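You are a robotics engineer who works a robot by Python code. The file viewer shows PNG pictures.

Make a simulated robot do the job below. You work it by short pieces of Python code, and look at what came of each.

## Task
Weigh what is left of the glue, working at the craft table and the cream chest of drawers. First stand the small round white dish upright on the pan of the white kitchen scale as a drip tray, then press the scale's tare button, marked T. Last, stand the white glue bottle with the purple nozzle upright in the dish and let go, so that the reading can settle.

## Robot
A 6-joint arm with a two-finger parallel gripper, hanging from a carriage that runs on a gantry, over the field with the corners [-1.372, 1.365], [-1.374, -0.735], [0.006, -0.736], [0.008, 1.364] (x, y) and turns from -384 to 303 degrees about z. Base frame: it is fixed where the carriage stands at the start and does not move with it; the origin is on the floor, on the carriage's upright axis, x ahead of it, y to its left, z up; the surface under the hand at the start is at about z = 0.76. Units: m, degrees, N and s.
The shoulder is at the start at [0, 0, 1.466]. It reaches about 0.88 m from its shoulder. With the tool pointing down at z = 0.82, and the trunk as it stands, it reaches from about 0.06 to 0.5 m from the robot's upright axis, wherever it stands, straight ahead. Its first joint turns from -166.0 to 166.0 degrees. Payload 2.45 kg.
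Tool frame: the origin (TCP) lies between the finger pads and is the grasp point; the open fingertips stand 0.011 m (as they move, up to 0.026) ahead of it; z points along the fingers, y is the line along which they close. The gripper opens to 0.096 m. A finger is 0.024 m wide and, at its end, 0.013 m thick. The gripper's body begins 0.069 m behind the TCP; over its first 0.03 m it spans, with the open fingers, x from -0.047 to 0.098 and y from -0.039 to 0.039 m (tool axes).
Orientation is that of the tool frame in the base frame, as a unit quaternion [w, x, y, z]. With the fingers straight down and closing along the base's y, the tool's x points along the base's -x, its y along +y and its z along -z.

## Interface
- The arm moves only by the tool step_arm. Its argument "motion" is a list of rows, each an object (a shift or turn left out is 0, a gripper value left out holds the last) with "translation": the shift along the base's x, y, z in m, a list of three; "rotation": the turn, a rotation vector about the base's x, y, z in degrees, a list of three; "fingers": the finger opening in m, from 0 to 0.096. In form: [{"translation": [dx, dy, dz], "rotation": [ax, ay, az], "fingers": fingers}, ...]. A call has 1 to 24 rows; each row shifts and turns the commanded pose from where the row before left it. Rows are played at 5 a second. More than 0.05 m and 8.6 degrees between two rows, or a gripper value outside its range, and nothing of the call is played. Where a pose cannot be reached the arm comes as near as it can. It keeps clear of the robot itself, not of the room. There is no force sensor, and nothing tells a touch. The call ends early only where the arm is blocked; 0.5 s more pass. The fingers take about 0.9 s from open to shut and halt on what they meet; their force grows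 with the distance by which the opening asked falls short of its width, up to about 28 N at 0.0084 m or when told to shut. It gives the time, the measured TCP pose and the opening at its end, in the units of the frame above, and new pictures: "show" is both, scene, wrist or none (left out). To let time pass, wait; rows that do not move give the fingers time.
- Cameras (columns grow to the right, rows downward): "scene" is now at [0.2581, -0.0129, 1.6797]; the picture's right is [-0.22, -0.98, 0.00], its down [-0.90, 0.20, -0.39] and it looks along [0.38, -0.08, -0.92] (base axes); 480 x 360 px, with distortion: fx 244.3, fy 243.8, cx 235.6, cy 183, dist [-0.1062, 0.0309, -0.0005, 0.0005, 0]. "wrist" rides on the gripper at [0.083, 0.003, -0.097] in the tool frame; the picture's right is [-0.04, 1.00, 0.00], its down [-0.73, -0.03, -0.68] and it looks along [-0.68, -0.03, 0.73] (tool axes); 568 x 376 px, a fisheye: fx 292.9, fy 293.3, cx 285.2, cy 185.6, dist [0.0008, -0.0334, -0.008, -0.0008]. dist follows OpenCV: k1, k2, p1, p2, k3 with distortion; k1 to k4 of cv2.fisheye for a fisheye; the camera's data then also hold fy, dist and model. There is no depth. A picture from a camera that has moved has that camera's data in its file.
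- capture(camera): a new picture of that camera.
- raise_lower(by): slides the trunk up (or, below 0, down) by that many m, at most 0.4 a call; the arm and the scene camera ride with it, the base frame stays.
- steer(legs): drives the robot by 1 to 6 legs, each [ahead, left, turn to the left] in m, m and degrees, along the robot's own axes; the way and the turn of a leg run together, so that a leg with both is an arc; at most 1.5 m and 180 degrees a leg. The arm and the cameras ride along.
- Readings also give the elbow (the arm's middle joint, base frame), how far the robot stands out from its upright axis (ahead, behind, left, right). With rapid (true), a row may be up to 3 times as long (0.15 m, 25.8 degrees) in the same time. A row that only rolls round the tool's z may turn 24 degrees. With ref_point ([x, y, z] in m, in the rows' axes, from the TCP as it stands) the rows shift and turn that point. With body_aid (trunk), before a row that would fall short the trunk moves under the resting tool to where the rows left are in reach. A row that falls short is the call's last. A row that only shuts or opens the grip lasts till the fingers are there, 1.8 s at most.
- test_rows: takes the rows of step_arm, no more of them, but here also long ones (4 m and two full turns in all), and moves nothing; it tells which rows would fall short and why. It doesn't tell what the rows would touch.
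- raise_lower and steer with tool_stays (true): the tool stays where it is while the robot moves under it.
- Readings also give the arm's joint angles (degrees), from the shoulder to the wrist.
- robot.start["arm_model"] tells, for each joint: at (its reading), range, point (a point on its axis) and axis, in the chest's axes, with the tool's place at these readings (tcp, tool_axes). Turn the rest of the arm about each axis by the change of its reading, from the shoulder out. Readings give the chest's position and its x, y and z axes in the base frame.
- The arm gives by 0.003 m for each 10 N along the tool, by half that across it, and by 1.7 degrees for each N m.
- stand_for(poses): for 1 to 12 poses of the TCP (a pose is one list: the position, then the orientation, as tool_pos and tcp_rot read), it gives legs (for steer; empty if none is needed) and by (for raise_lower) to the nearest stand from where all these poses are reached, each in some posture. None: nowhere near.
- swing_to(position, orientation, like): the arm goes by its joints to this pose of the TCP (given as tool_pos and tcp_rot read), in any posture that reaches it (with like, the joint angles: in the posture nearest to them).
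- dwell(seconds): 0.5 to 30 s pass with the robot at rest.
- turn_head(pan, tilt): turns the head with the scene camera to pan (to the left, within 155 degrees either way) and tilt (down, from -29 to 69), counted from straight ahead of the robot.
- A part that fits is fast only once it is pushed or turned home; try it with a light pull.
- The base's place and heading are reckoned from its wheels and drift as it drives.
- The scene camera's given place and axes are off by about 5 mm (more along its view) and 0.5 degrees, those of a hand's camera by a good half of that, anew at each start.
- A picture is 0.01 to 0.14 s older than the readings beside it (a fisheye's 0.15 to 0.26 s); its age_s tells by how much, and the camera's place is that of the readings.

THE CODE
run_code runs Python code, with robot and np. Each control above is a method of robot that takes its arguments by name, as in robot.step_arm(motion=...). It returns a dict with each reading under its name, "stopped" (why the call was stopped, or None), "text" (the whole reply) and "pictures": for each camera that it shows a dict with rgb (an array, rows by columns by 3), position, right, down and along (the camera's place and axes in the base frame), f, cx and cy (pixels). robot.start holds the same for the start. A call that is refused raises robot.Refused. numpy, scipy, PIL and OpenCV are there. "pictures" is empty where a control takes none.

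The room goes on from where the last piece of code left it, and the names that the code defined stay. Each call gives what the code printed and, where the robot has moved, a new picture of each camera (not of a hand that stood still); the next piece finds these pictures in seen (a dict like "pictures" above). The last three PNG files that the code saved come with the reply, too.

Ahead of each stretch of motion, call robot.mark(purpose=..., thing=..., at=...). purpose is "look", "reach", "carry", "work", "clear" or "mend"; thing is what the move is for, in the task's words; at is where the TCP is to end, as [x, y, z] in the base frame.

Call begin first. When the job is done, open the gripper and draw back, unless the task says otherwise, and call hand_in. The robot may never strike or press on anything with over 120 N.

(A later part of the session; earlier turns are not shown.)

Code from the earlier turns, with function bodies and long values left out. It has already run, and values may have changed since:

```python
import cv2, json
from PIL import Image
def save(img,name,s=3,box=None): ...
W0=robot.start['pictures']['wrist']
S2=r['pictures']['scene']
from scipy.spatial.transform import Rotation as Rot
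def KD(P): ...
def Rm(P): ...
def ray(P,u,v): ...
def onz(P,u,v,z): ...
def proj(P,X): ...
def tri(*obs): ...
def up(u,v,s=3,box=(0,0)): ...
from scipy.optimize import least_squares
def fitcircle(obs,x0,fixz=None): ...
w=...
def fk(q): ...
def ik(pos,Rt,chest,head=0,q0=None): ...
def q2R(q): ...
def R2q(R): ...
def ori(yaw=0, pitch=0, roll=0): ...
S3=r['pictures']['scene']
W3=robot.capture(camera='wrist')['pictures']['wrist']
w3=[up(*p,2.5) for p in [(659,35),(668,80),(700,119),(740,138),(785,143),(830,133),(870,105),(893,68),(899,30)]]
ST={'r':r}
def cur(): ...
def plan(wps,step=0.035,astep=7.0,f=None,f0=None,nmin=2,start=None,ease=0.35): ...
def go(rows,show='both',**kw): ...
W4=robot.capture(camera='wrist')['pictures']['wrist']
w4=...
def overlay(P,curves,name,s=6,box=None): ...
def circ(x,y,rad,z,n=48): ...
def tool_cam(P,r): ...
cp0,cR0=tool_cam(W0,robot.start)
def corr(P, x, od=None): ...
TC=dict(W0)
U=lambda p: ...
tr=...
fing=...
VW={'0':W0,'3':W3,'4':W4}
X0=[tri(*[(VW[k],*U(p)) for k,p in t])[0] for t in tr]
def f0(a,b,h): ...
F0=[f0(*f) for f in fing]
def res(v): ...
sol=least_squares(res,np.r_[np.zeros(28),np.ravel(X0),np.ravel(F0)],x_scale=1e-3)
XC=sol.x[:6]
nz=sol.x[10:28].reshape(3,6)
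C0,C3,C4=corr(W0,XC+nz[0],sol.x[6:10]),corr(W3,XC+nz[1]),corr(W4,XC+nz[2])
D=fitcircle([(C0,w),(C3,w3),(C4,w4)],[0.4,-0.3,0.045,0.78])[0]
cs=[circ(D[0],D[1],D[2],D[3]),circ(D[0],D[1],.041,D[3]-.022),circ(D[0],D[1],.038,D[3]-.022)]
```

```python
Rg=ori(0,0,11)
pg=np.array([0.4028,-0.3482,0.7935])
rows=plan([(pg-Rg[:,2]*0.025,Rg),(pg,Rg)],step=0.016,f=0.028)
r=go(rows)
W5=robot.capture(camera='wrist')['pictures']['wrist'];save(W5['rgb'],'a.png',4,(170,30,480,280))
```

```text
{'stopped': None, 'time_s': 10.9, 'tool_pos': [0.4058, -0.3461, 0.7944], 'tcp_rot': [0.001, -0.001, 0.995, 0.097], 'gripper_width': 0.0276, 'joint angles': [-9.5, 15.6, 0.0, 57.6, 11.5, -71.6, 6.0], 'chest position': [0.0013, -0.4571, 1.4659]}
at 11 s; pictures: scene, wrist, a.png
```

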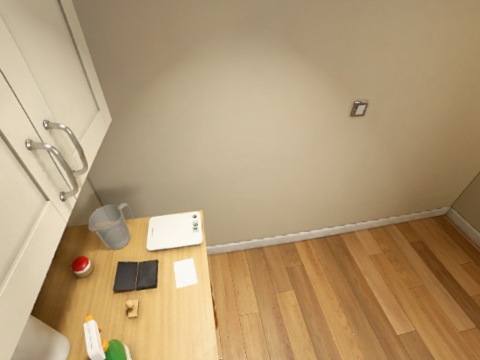

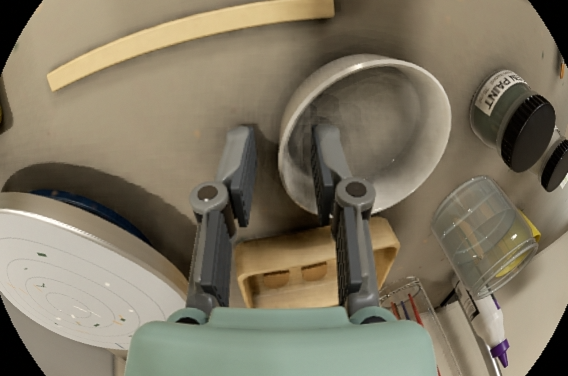

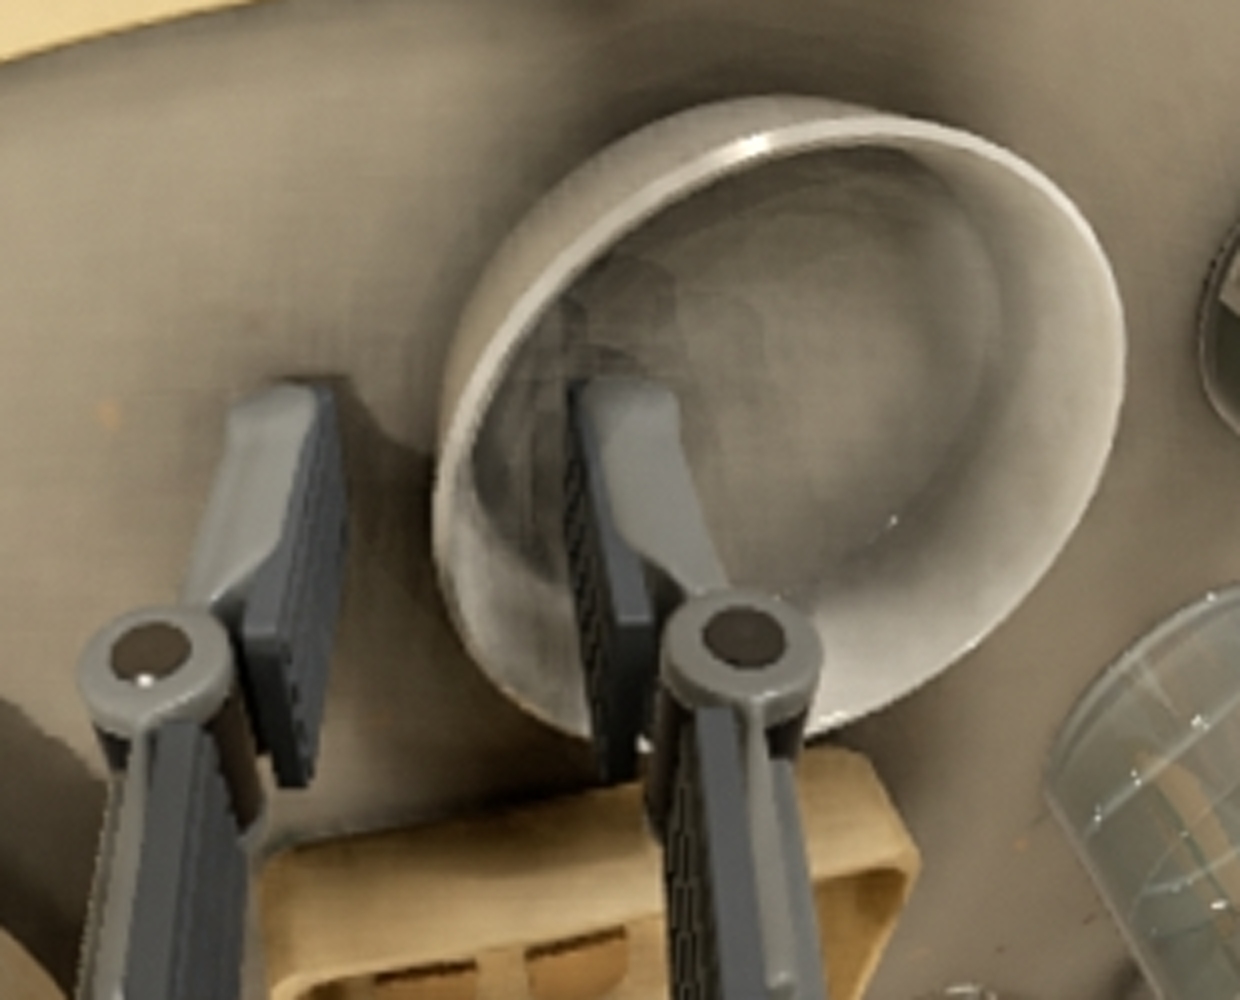

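```python
TCc=corr(TC,XC)
def incam(pos,R):
    Q=dict(TCc);Q['position']=pos+R@TCc['position'];Q['right'],Q['down'],Q['along']=(R@Rm(TCc)).T;return Q
def fitrim(P,pts,c0,n0,rad=0.0473):
    rays=[ray(P,u,v) for u,v in pts]
    def res(p):
        n=Rot.from_rotvec([p[3],p[4],0]).apply(n0);o=[]
        for a,d in rays:
            X=a+d*((p[:3]-a)@n)/(d@n);o.append(np.linalg.norm(X-p[:3])-rad)
        return np.array(o)
    s=least_squares(res,np.r_[c0,0,0],x_scale=[.001]*3+[.02]*2)
    return s.x[:3],Rot.from_rotvec([s.x[3],s.x[4],0]).apply(n0),np.abs(s.fun).max()
w5=[up(*p,4,(170,30)) for p in [(433,520),(445,590),(480,665),(540,718),(830,728),(920,688),(1020,605),(1090,500),(1124,380),(1110,265),(1050,175),(960,127),(860,115),(760,135),(660,180),(560,255),(490,345),(450,430)]]
p,R=cur()
C5=incam(p,R)
print(fitrim(C5,w5,[.4028,-.3,.784],[0,0,1.]))
print(fitcircle([(C5,w5)],[0.4,-0.3,0.045,0.78],0.784),fitcircle([(C5,w5),(C4,w4),(C3,w3)],[0.4,-0.3,0.045,0.78]))
c,n,e=fitrim(C5,w5,[.4028,-.3,.784],[0,0,1.]);print('tool frame',R.T@(c-p),R.T@n)
print(tool_cam(W5,ST['r'])[0])
```

```text
(array([ 0.4053, -0.2992,  0.7854]), array([-0.0064,  0.0001,  1.    ]), np.float64(0.0004931979110992385))
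(array([ 0.4065, -0.2983,  0.048 ,  0.78  ]), np.float64(0.0006714289113467914)) (array([ 0.4021, -0.3012,  0.0462,  0.7881]), np.float64(0.002209149993023289))
tool frame [0.0004 0.0443 0.0179] [ 0.0042  0.1932 -0.9812]
[ 0.0837  0.0027 -0.0976]
at 11 s; pictures: none, as the robot has not moved
```

```python
r=go([{'fingers':0.0}])
W6=robot.capture(camera='wrist')['pictures']['wrist'];save(W6['rgb'],'a.png',4,(170,30,480,280))
```

```text
{'stopped': None, 'time_s': 11.6, 'tool_pos': [0.4053, -0.3459, 0.7949], 'tcp_rot': [0.001, -0.001, 0.995, 0.101], 'gripper_width': 0.0057, 'joint angles': [-9.3, 15.4, 0.0, 57.8, 11.9, -71.7, 5.7], 'chest position': [0.0012, -0.457, 1.4659]}
at 12 s; pictures: scene, wrist, a.png
```

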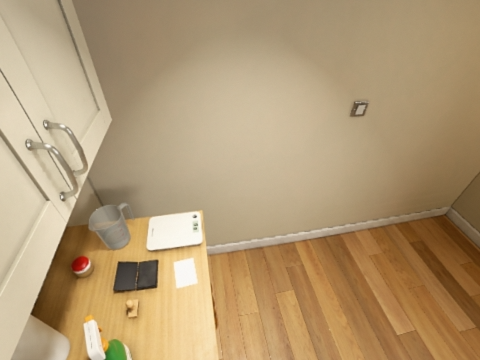

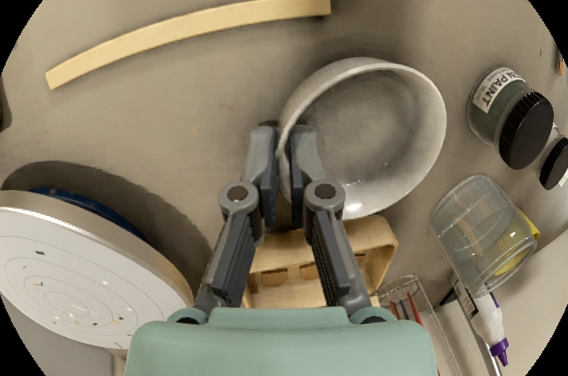

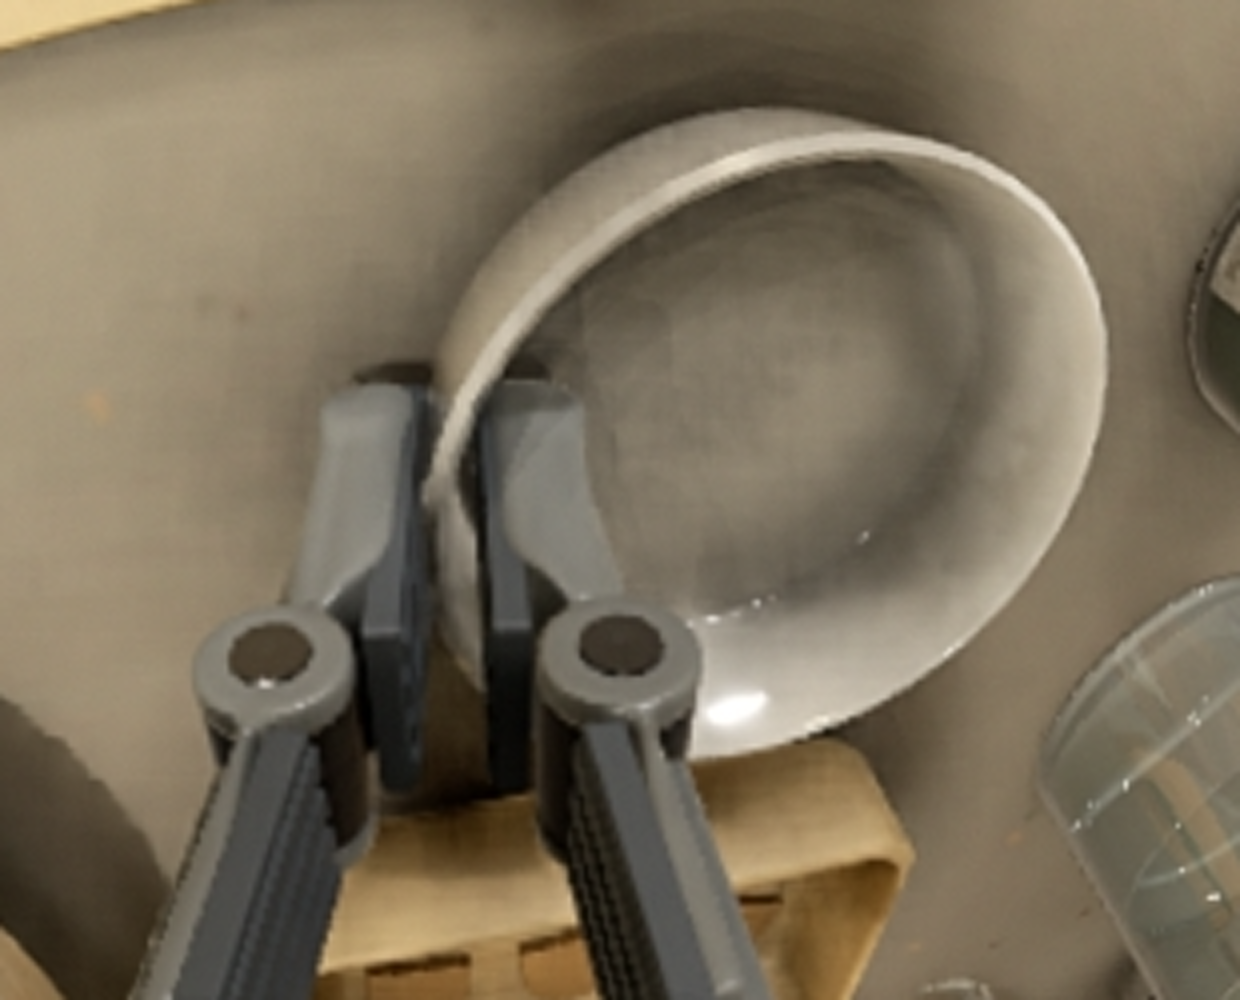

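```python
robot.mark(purpose="carry", thing="small round white dish", at=[0.31,-1.20,0.945])
p,R=cur()
rows=plan([(p+[0,-0.004,0.05],R),([0.36,-0.42,0.96],ori(-12,0,13)),([0.28,-0.60,1.01],ori(-40,0,13))],step=0.035)
t=robot.test_rows(motion=rows)['text'];print(len(rows),t)
if 'every row is in reach' in t:
    r=go(rows)
    W7=robot.capture(camera='wrist')['pictures']['wrist'];save(W7['rgb'],'a.png',4,(170,30,480,280))
```

```text
12 would fall short: row 11 (row 11: joint 5 at its end (1 is at the shoulder); short by 0.022 m and 3.0 degrees; the last pose is in reach with the trunk moved by 0.05 m; with body_aid the robot looks for a place from which the rows are in reach)
at 12 s; pictures: scene, wrist
```

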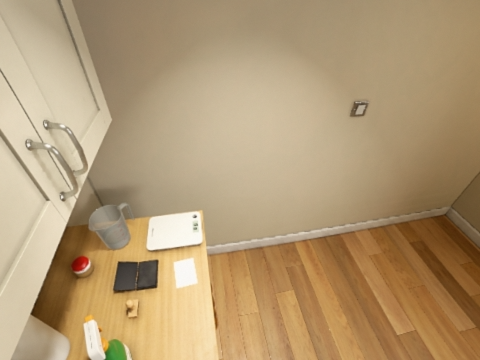

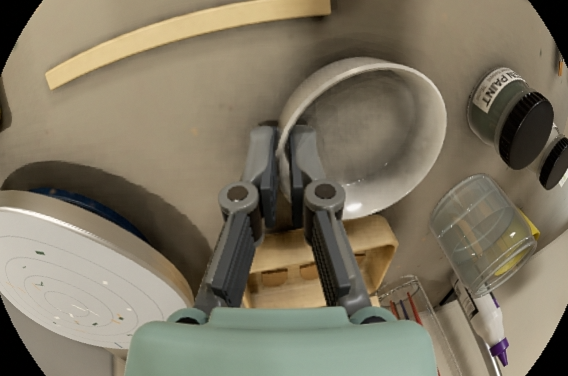

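```python
rows=plan([(p+[0,-0.004,0.05],R),([0.36,-0.43,0.95],ori(-12,0,13)),([0.28,-0.70,0.99],ori(-45,0,13))],step=0.038)
t=robot.test_rows(motion=rows)['text'];print(len(rows),t)
if 'every row is in reach' in t:
    r=go(rows)
    W7=robot.capture(camera='wrist')['pictures']['wrist'];save(W7['rgb'],'a.png',4,(170,30,480,280))
```

```text
13 every row is in reach
{'stopped': None, 'time_s': 14.7, 'tool_pos': [0.2803, -0.7022, 0.9894], 'tcp_rot': [0.041, 0.381, 0.918, 0.101], 'gripper_width': 0.0057, 'joint angles': [48.7, 6.6, 0.0, 106.7, 13.7, -113.4, 2.0], 'chest position': [0.0011, -0.457, 1.4659]}
at 15 s; pictures: scene, wrist, a.png
```

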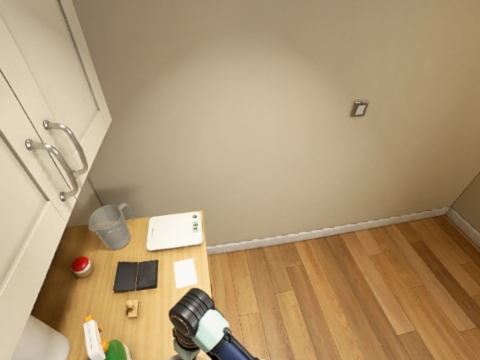

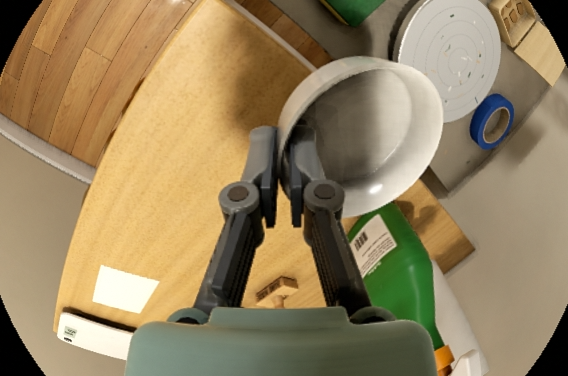

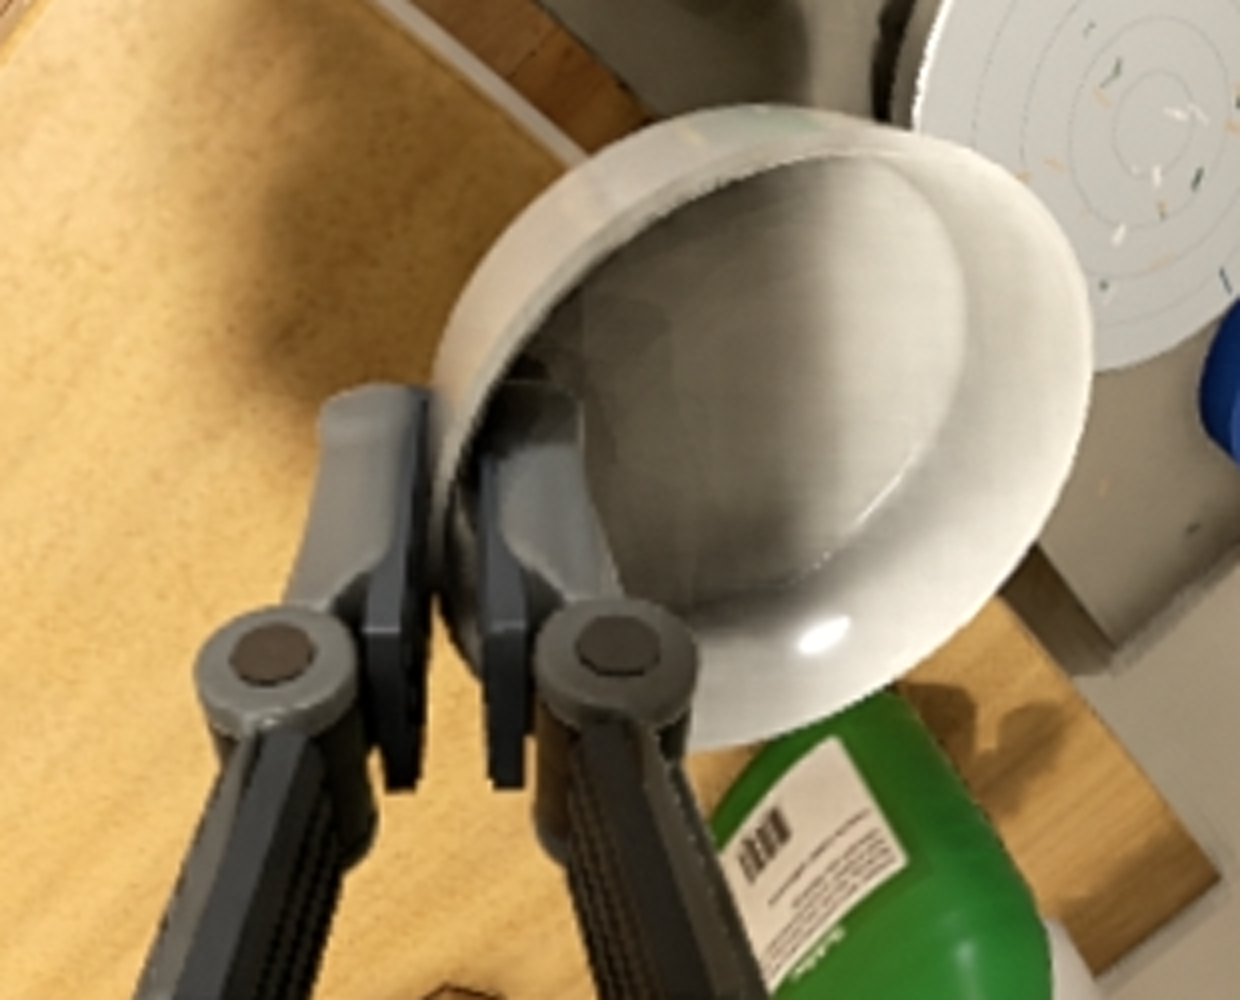

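```python
r=robot.steer(legs=[[0,-0.272,0]]);ST['r']=r
print(r['text'])
S8=r['pictures']['scene'];W8=robot.capture(camera='wrist')['pictures']['wrist']
save(S8['rgb'],'a.png',3);save(W8['rgb'],'b.png',2.5)
```

```text
time_s: 16.7
tool_pos: [0.2826, -0.9687, 0.9911]
tcp_rot: [0.042, 0.378, 0.919, 0.1]
gripper_width: 0.0057
joint angles: [48.7, 6.6, 0.0, 106.9, 13.6, -113.5, 1.9]
elbow: [0.0516, -0.7836, 1.1176]
trunk travel left (down, up): [-0.5, 0.102]
robot x, y, heading: [0.0052, -0.7286, 0.4]
stands out: [0.31, 0.097, 0.097, 0.336]
chest position: [0.0018, -0.7267, 1.4653]
chest axes: [[1.0, 0.0062, 0.0], [-0.0062, 1.0, 0.0], [0.0, 0.0, 1.0]]
head pan, tilt: [-100.1, 42.0]
at 17 s; pictures: scene, wrist, a.png, b.png
```

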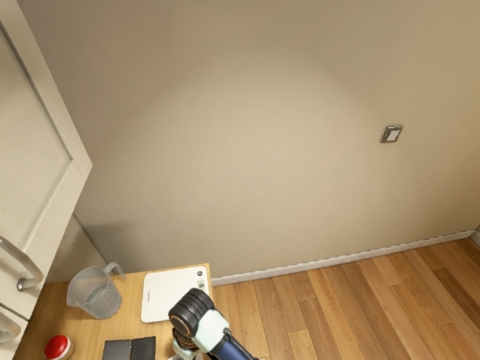

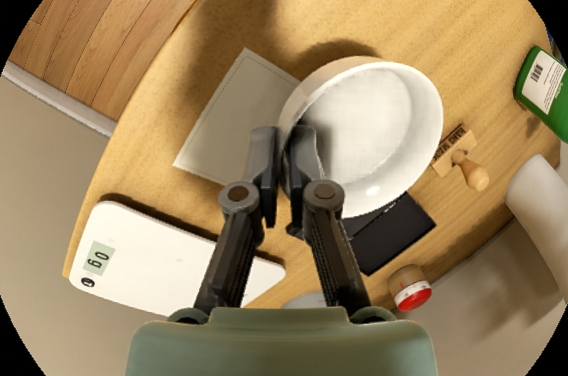

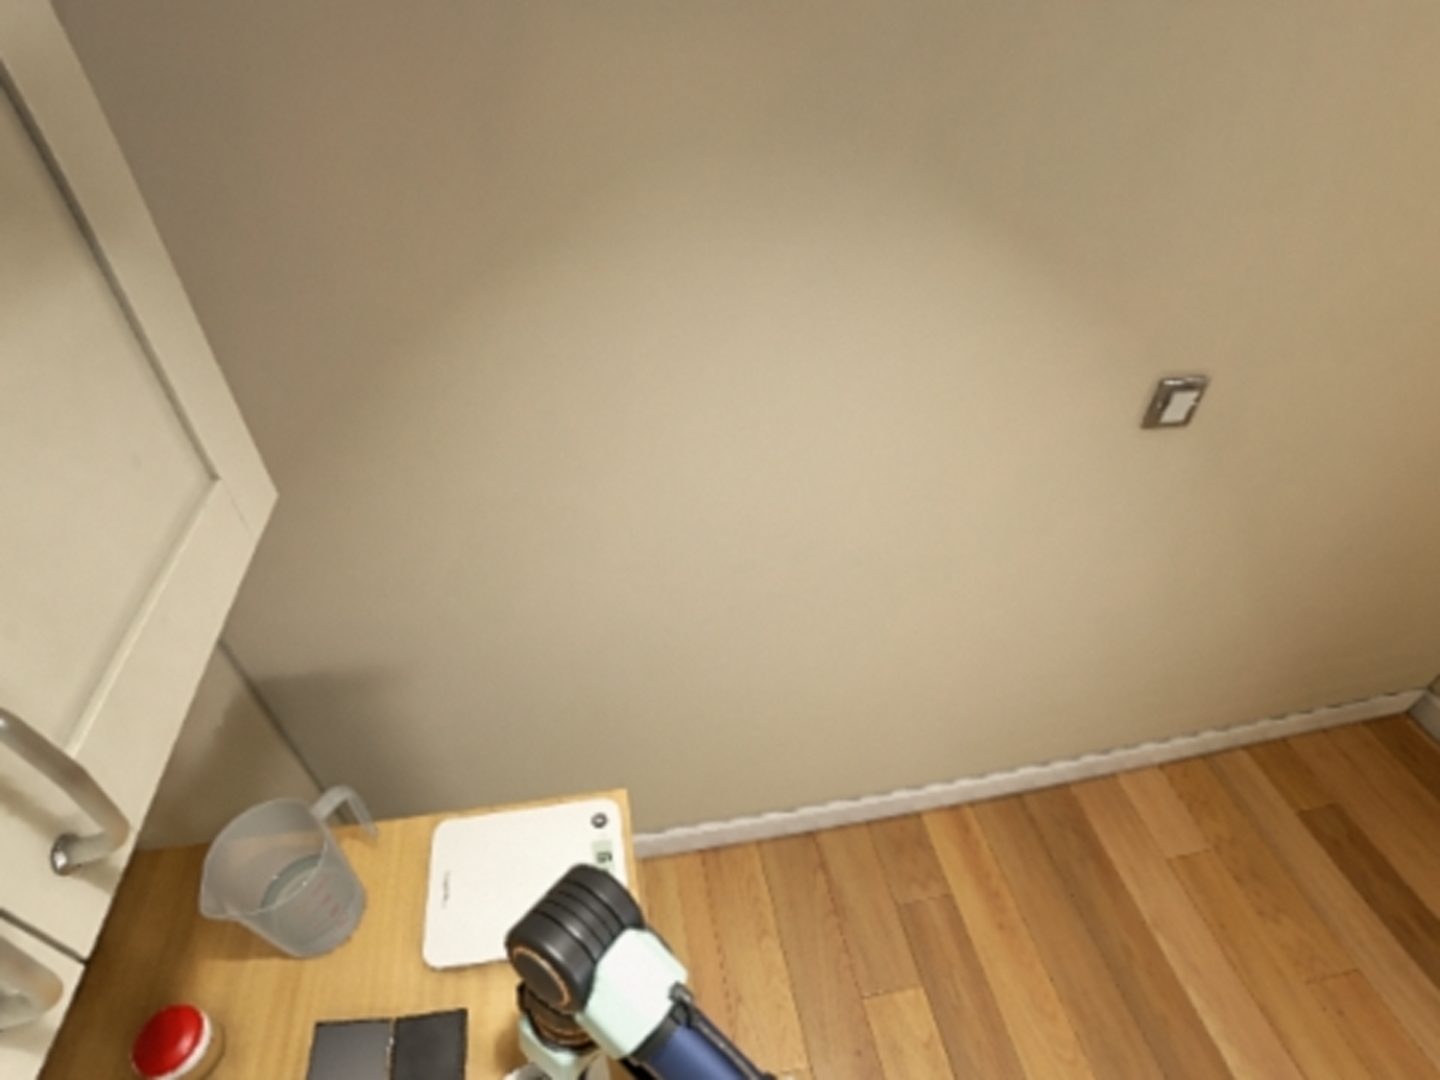

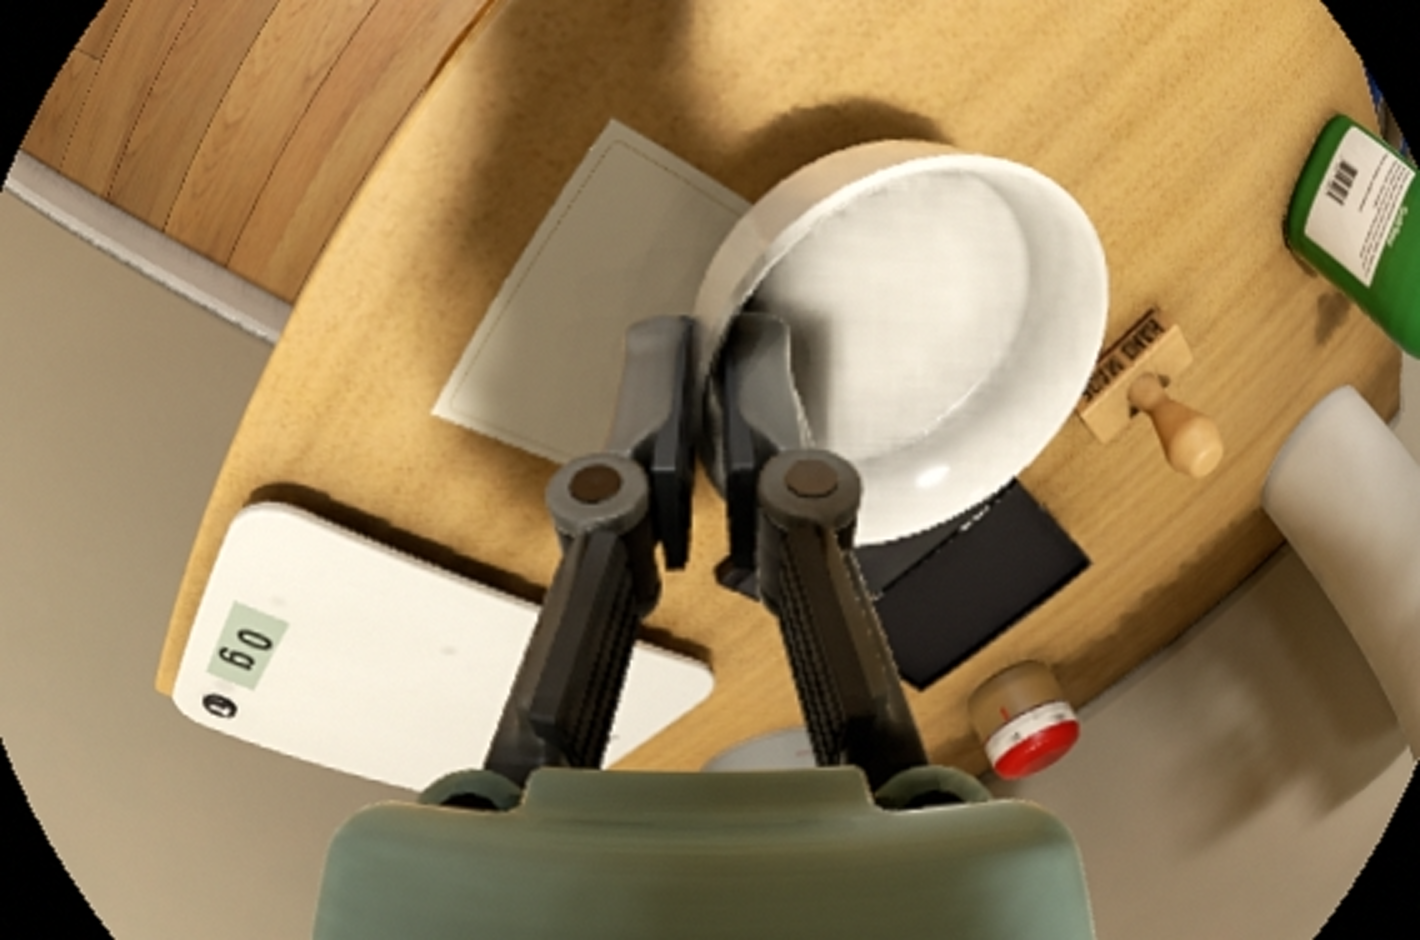

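```python
p,R=cur()
C8=corr(W8,XC)
w8=[up(*q,2.5) for q in [(870,544),(940,531),(1010,488),(1070,420),(1100,350),(1108,280),(1090,215),(1040,168),(970,153),(900,165),(830,198),(770,255),(730,315)]]
Ct=incam(np.zeros(3),np.eye(3))
cD,nD,e=fitrim(Ct,w8,[0,.044,.018],[0,.19,-.98]/np.linalg.norm([0,.19,-.98]));print(cD,nD,e,np.degrees(np.arcsin(nD[:2])))
w7=[up(*q,4,(170,30)) for q in [(700,751),(800,730),(900,678),(1000,588),(1065,480),(1092,370),(1082,270),(1035,190),(960,147),(880,136)]]
print(fitrim(Ct,w7+w8[9:],[0,.044,.018],[0,.19,-.98]/np.linalg.norm([0,.19,-.98])))
print('button',tri((S8,*up(599,820)),(C8,*up(219,707,2.5))),tri((S2,*up(903,254,10,(100,130))),(S3,*up(584,648)),(S8,*up(599,820))))
print('chest corner',tri((S8,*up(626,789)),(C8,*up(156,689,2.5))))
C7=corr(W7,XC)
print('paper',tri((C7,93,301),(C8,*up(431,413,2.5))),tri((C7,101,264),(C8,*up(613,119,2.5))))
for z in (0.905,0.915):
    print(z,[onz(C8,*up(*q,2.5),z) for q in [(219,707),(233,601),(289,622),(254,690),(207,670),(400,547),(200,590),(300,760),(670,727)]])
    print(z,[onz(S8,*up(*q),z) for q in [(599,820),(427,890),(520,808),(470,963),(622,850)]])
save(W8['rgb'],'a.png',10,(55,190,165,310))
```

```text
[-0.0032  0.0461  0.0243] [ 0.0587  0.2577 -0.9644] 0.0008368925679776984 [ 3.3666 14.9318]
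(array([-0.0031,  0.0449,  0.0231]), array([ 0.0195,  0.2584, -0.9658]), np.float64(0.0008423786974398884))
button (array([ 0.243 , -1.2372,  0.9194]), [0.0009, 0.0009]) (array([ 0.2425, -1.2428,  0.91  ]), [0.0005, 0.0007, 0.0004])
chest corner (array([ 0.2099, -1.2845,  0.8991]), [0.0021, 0.0021])
paper (array([ 0.263 , -1.0499,  0.902 ]), [0.0004, 0.0004]) (array([ 0.2525, -0.9481,  0.9005]), [0.001, 0.001])
0.905 [array([ 0.247 , -1.2648,  0.905 ]), array([ 0.2339, -1.1728,  0.905 ]), array([ 0.2591, -1.1717,  0.905 ]), array([ 0.2596, -1.2351,  0.905 ]), array([ 0.2344, -1.2334,  0.905 ]), array([ 0.2806, -1.1056,  0.905 ]), array([ 0.2192, -1.1748,  0.905 ]), array([ 0.3009, -1.2941,  0.905 ]), array([ 0.4566, -1.1629,  0.905 ])]
0.905 [array([ 0.2431, -1.245 ,  0.905 ]), array([ 0.4396, -1.1883,  0.905 ]), array([ 0.3361, -1.2753,  0.905 ]), array([ 0.3879, -1.1023,  0.905 ]), array([ 0.2196, -1.2033,  0.905 ])]
0.915 [array([ 0.2449, -1.2456,  0.915 ]), array([ 0.2325, -1.1587,  0.915 ]), array([ 0.2563, -1.1577,  0.915 ]), array([ 0.2567, -1.2175,  0.915 ]), array([ 0.233 , -1.2159,  0.915 ]), array([ 0.2766, -1.0953,  0.915 ]), array([ 0.2186, -1.1607,  0.915 ]), array([ 0.2957, -1.2732,  0.915 ]), array([ 0.4427, -1.1494,  0.915 ])]
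0.915 [array([ 0.2424, -1.2397,  0.915 ]), array([ 0.4364, -1.1836,  0.915 ]), array([ 0.3343, -1.2695,  0.915 ]), array([ 0.3855, -1.0987,  0.915 ]), array([ 0.2192, -1.1984,  0.915 ])]
at 17 s; pictures: a.png
```

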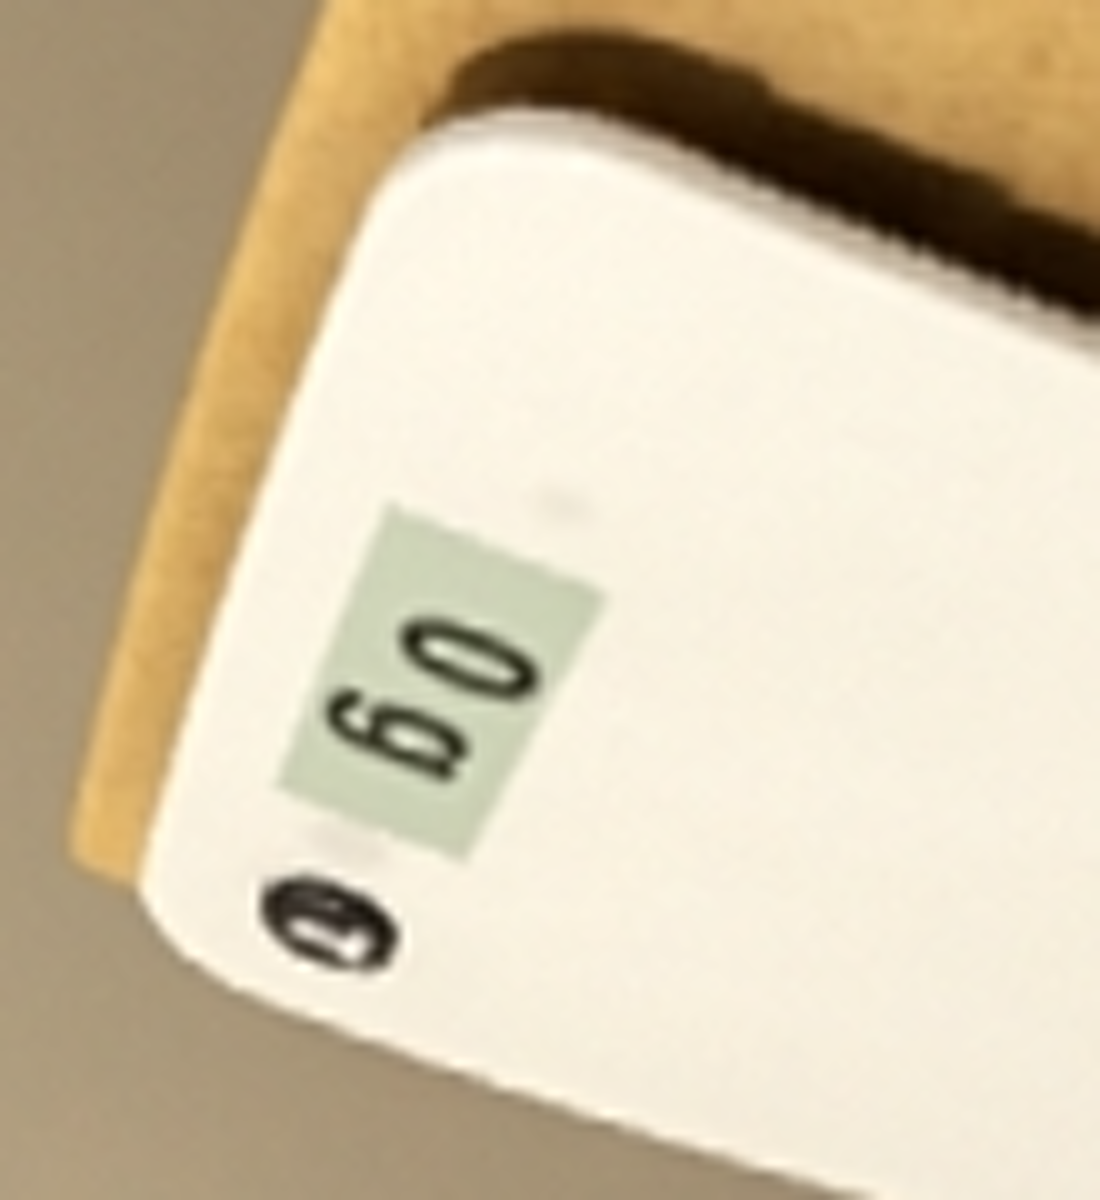

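```python
cD=np.array([-0.003,0.0455,0.0235])
Rp=ori(-50,-1.5,15)
pp=np.array([0.338,-1.182,0.945])-Rp@cD;print(pp)
rows=plan([(pp+[-0.01,0.06,0.045],Rp),(pp+[0,0,0.028],Rp)],step=0.035)
t=robot.test_rows(motion=rows)['text'];print(len(rows),t)
if 'every row is in reach' in t:
    r=go(rows)
    W9=robot.capture(camera='wrist')['pictures']['wrist'];save(W9['rgb'],'a.png',2.5)
    S9=r['pictures']['scene']
```

```text
[ 0.2979 -1.2121  0.956 ]
8 every row is in reach
{'stopped': None, 'time_s': 18.9, 'tool_pos': [0.2955, -1.2145, 0.9821], 'tcp_rot': [0.045, 0.422, 0.897, 0.122], 'gripper_width': 0.0057, 'joint angles': [64.5, 46.8, 0.0, 39.9, 14.2, -91.6, -14.0], 'chest position': [0.0021, -0.7264, 1.4659]}
at 19 s; pictures: scene, wrist, a.png
```

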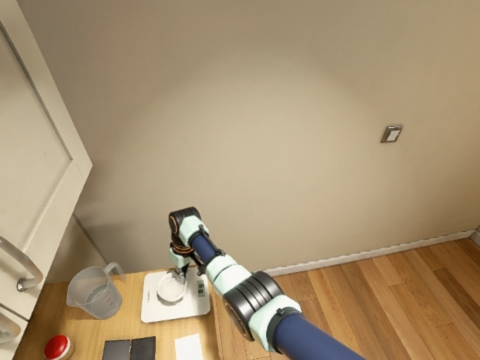

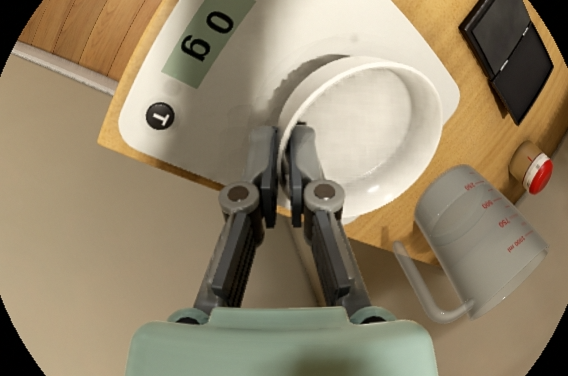

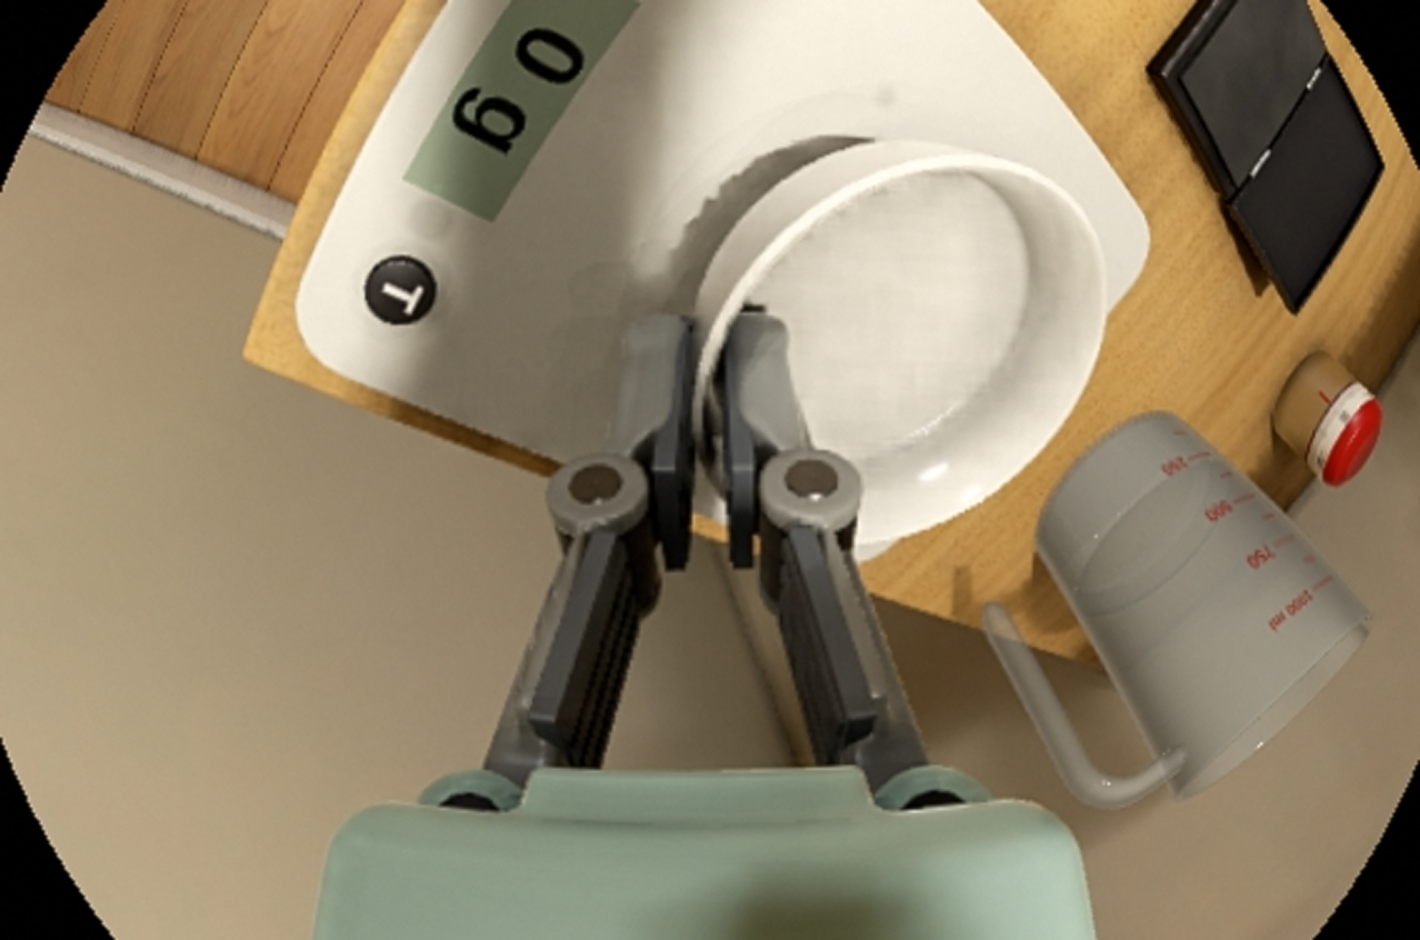

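```python
C9=corr(W9,XC)
B8=lambda u,v:up(u,v,10,(55,190))
for nme,a,b in [('disp1',(276,788),(402,180)),('disp2',(466,863),(494,222)),('disp3',(609,596),(641,3)),('T',(328,941),(401,296)),('zero',(468,660),(550,57))]:
    print(nme,tri((C8,*B8(*a)),(C9,*up(*b,2.5))))
print('spot',tri((C8,*up(449,650,2.5)),(C9,*up(886,95,2.5))))
print('corner',tri((C8,*B8(68,852)),(C9,*up(243,356,2.5))))
print('pad',tri((C8,*up(1090,564,2.5)),(C9,*up(1385,164,2.5))),tri((C8,*up(920,690,2.5)),(C9,*up(1296,314,2.5))))
w9=[up(*q,2.5) for q in [(870,544),(940,529),(1010,486),(1066,420),(1097,350),(1106,280),(1088,215),(1040,169),(970,154),(900,164),(830,196),(770,250),(722,315),(698,380)]]
cD,nD,e=fitrim(Ct,w9,[0,.044,.018],[0,.19,-.98]/np.linalg.norm([0,.19,-.98]));print(cD,nD,e)
p,R=cur();print(p+R@cD,R@nD)
def rim3(c,n,rad,k=60):
    a=np.cross(n,[1,0,0]);a/=np.linalg.norm(a);b=np.cross(n,a);t=np.linspace(0,2*np.pi,k,endpoint=False)
    return c+rad*(np.outer(np.cos(t),a)+np.outer(np.sin(t),b))
Ct['rgb']=W9['rgb']
overlay(Ct,[rim3(cD,nD,.0473),rim3(cD-nD*.023,nD,.0425)],'a.png',6,(260,40,460,230))
save(W9['rgb'],'b.png',14,(130,85,190,145))
```

```text
disp1 (array([ 0.2332, -1.2172,  0.9152]), [0.0003, 0.0003])
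disp2 (array([ 0.2568, -1.2164,  0.9159]), [0.0004, 0.0004])
disp3 (array([ 0.2568, -1.1575,  0.9158]), [0.0003, 0.0003])
T (array([ 0.2453, -1.2418,  0.9185]), [0.0005, 0.0005])
zero (array([ 0.2473, -1.1778,  0.9153]), [0.0005, 0.0005])
spot (array([ 0.3184, -1.1398,  0.9147]), [0.0002, 0.0002])
corner (array([ 0.2116, -1.2898,  0.896 ]), [0.0008, 0.0008])
pad (array([ 0.5356, -0.9531,  0.9258]), [0.0007, 0.0007]) (array([ 0.5369, -1.0617,  0.925 ]), [0.0002, 0.0002])
[-0.0024  0.0438  0.0218] [ 0.0297  0.2578 -0.9657] 0.0011862317722504678
[ 0.3338 -1.1855  0.9722] [-0.004   0.0064  1.    ]
at 19 s; pictures: a.png, b.png
```

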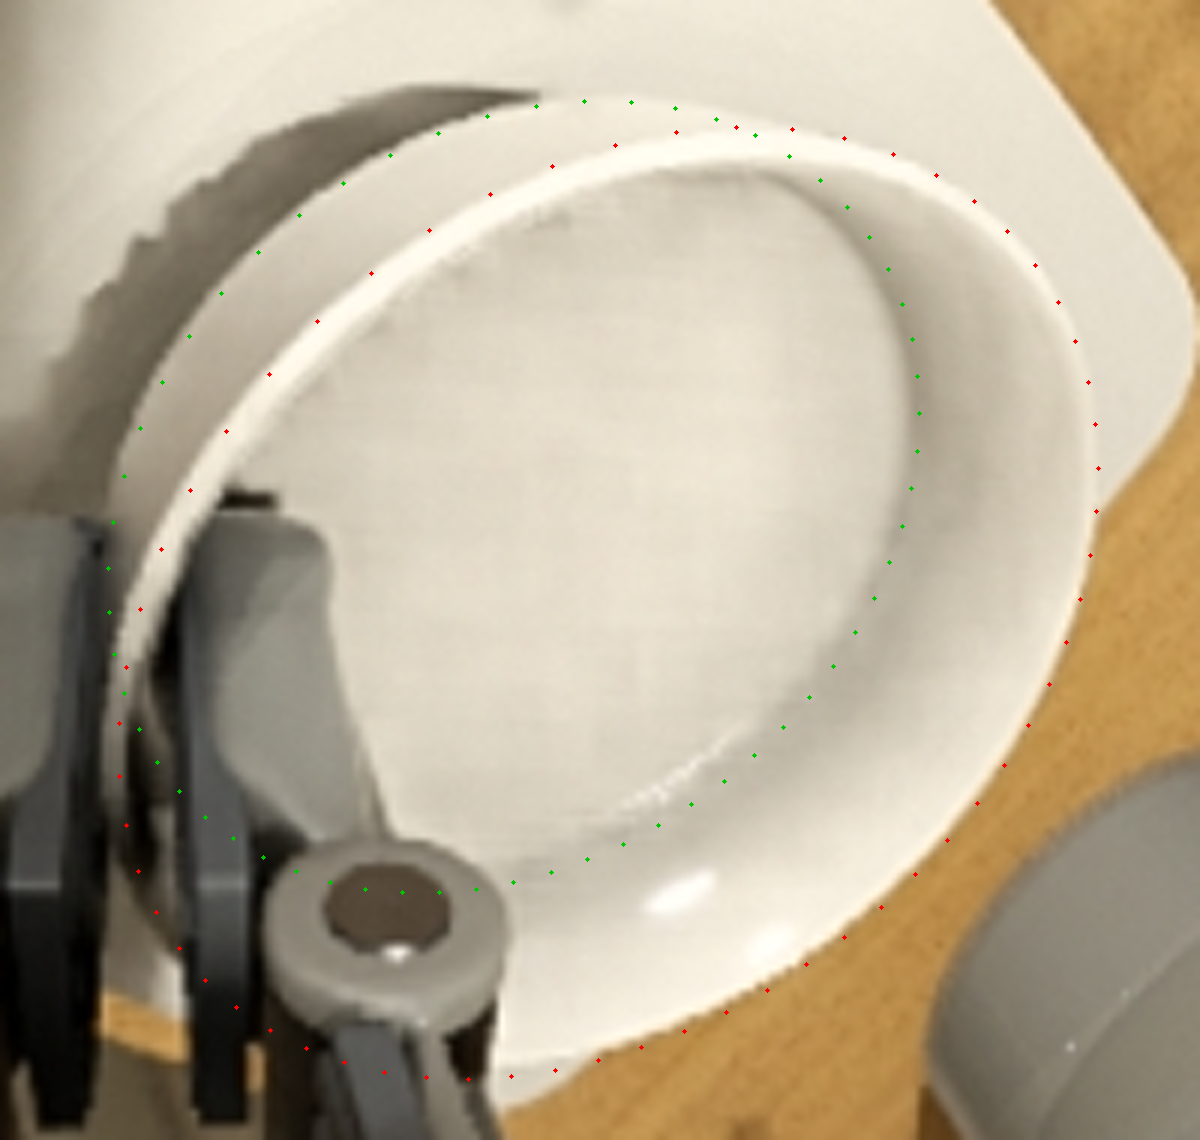

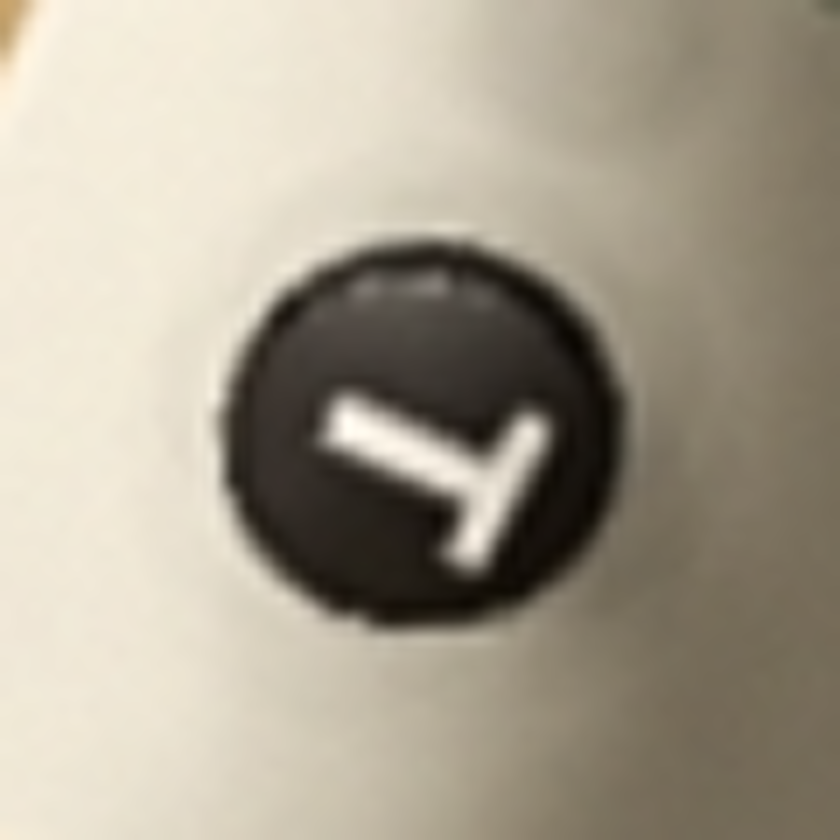

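```python
rows=[{'translation':[0.002,0.002,-0.011]},{'translation':[0.002,0.001,-0.010]},{'translation':[0,0,-0.006]},{'translation':[0,0,-0.003]}]
r=go(rows)
W10=robot.capture(camera='wrist')['pictures']['wrist'];save(W10['rgb'],'a.png',2.5)
```

```text
{'stopped': None, 'time_s': 20.0, 'tool_pos': [0.3013, -1.2105, 0.9524], 'tcp_rot': [0.046, 0.421, 0.897, 0.123], 'gripper_width': 0.0057, 'joint angles': [64.0, 49.9, 0.0, 27.9, 14.4, -82.9, -15.8], 'chest position': [0.0021, -0.7265, 1.4659]}
at 20 s; pictures: scene, wrist, a.png
```

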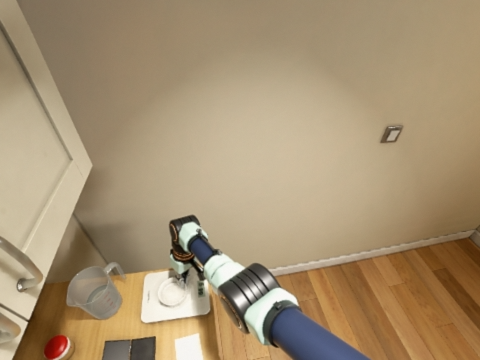

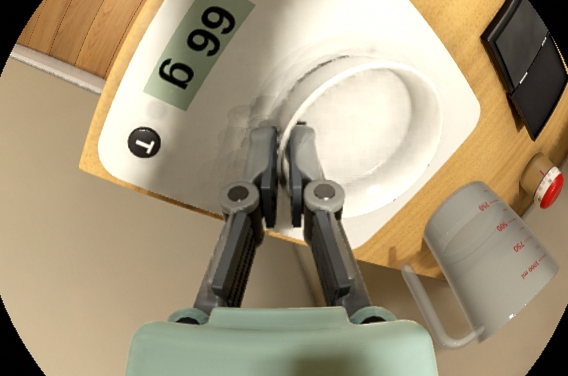

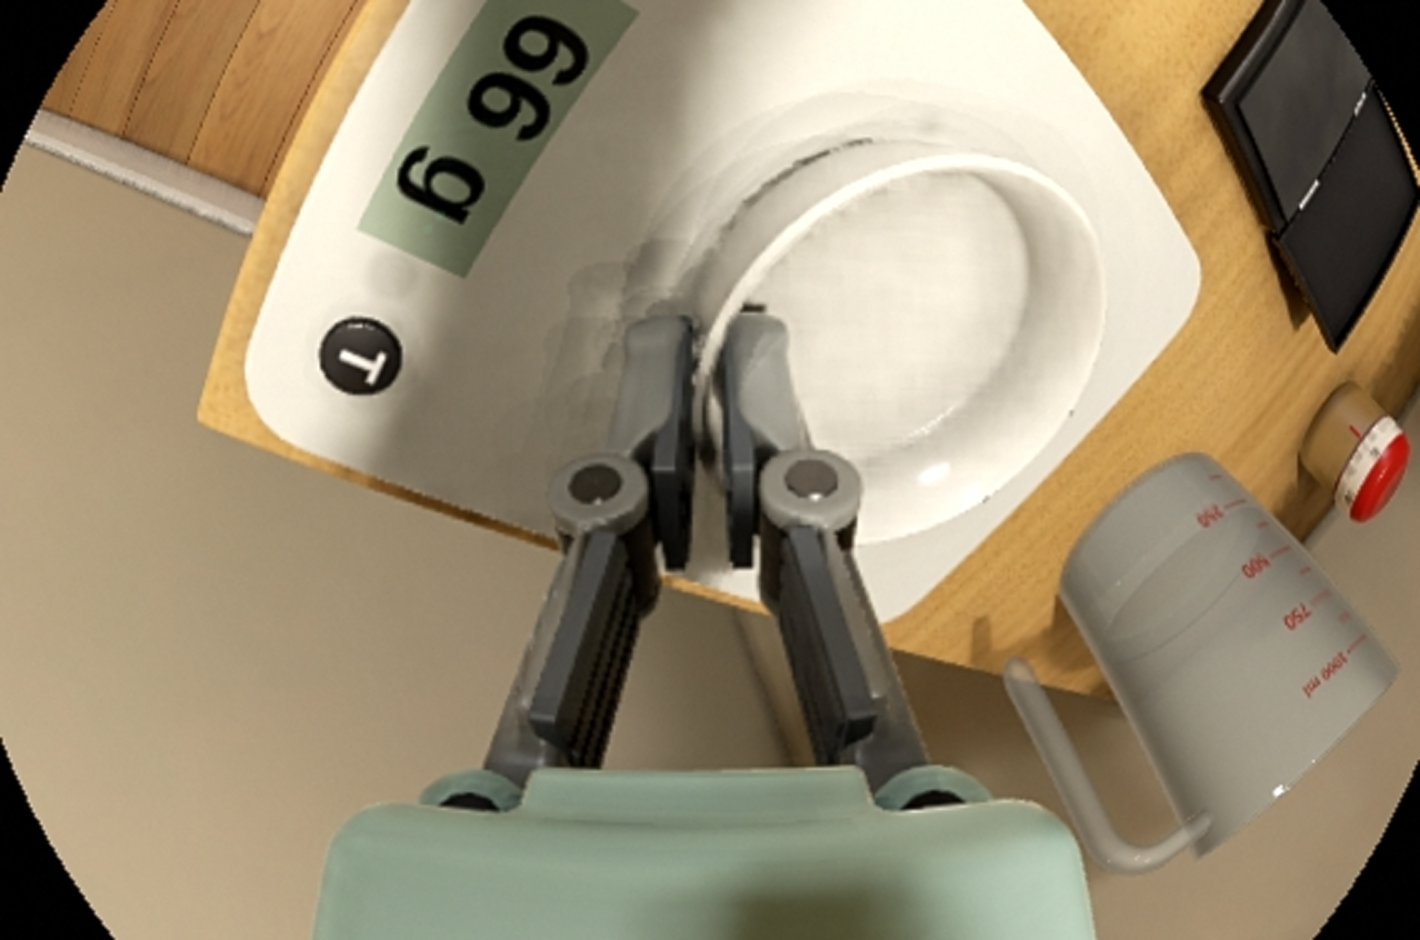

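```python
C10=corr(W10,XC)
print('T',tri((C8,*B8(328,941)),(C9,*up(401,296,2.5)),(C10,*up(361,362,2.5))))
print('d1',tri((C8,*B8(276,788)),(C9,*up(402,180,2.5)),(C10,*up(357,229,2.5))))
print('d2',tri((C8,*B8(466,863)),(C9,*up(494,222,2.5)),(C10,*up(465,278,2.5))))
p,R=cur()
p1=p-R[:,2]*0.032
Rb=ori(-55,0,0)
pb=np.array([0.2452,-1.2415,0.9185+0.026])
rows1=[{'fingers':0.024}]+plan([(p1,R)],step=0.016)
rows2=plan([([0.268,-1.234,0.985],ori(-53,0,6)),(pb+[0,0,0.014],Rb)],step=0.022,start=(p1,R),f=0.0)
print(robot.test_rows(motion=rows1+rows2)['text'])
robot.mark(purpose="clear", thing="small round white dish", at=p1.tolist())
r=go(rows1,show='none')
robot.mark(purpose="reach", thing="tare button marked T", at=pb.tolist())
r=go(rows2)
W11=robot.capture(camera='wrist')['pictures']['wrist'];save(W11['rgb'],'a.png',2.5)
```

```text
T (array([ 0.2454, -1.242 ,  0.9184]), [0.0007, 0.0004, 0.0004])
d1 (array([ 0.2334, -1.2176,  0.915 ]), [0.0005, 0.0003, 0.0004])
d2 (array([ 0.257 , -1.217 ,  0.9157]), [0.0005, 0.0005, 0.0005])
every row is in reach
{'stopped': None, 'time_s': 21.5, 'tool_pos': [0.2953, -1.217, 0.9822], 'tcp_rot': [0.045, 0.421, 0.898, 0.122], 'gripper_width': 0.0241, 'joint angles': [64.8, 47.3, 0.0, 38.9, 14.2, -91.1, -14.5], 'chest position': [0.0021, -0.7264, 1.4659]}
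{'stopped': None, 'time_s': 22.9, 'tool_pos': [0.2458, -1.2406, 0.9585], 'tcp_rot': [-0.002, 0.462, 0.887, 0.001], 'gripper_width': 0.0001, 'joint angles': [64.9, 43.2, 0.0, 43.5, -0.1, -87.0, -9.5], 'chest position': [0.0021, -0.7264, 1.4659]}
at 23 s; pictures: scene, wrist, a.png
```

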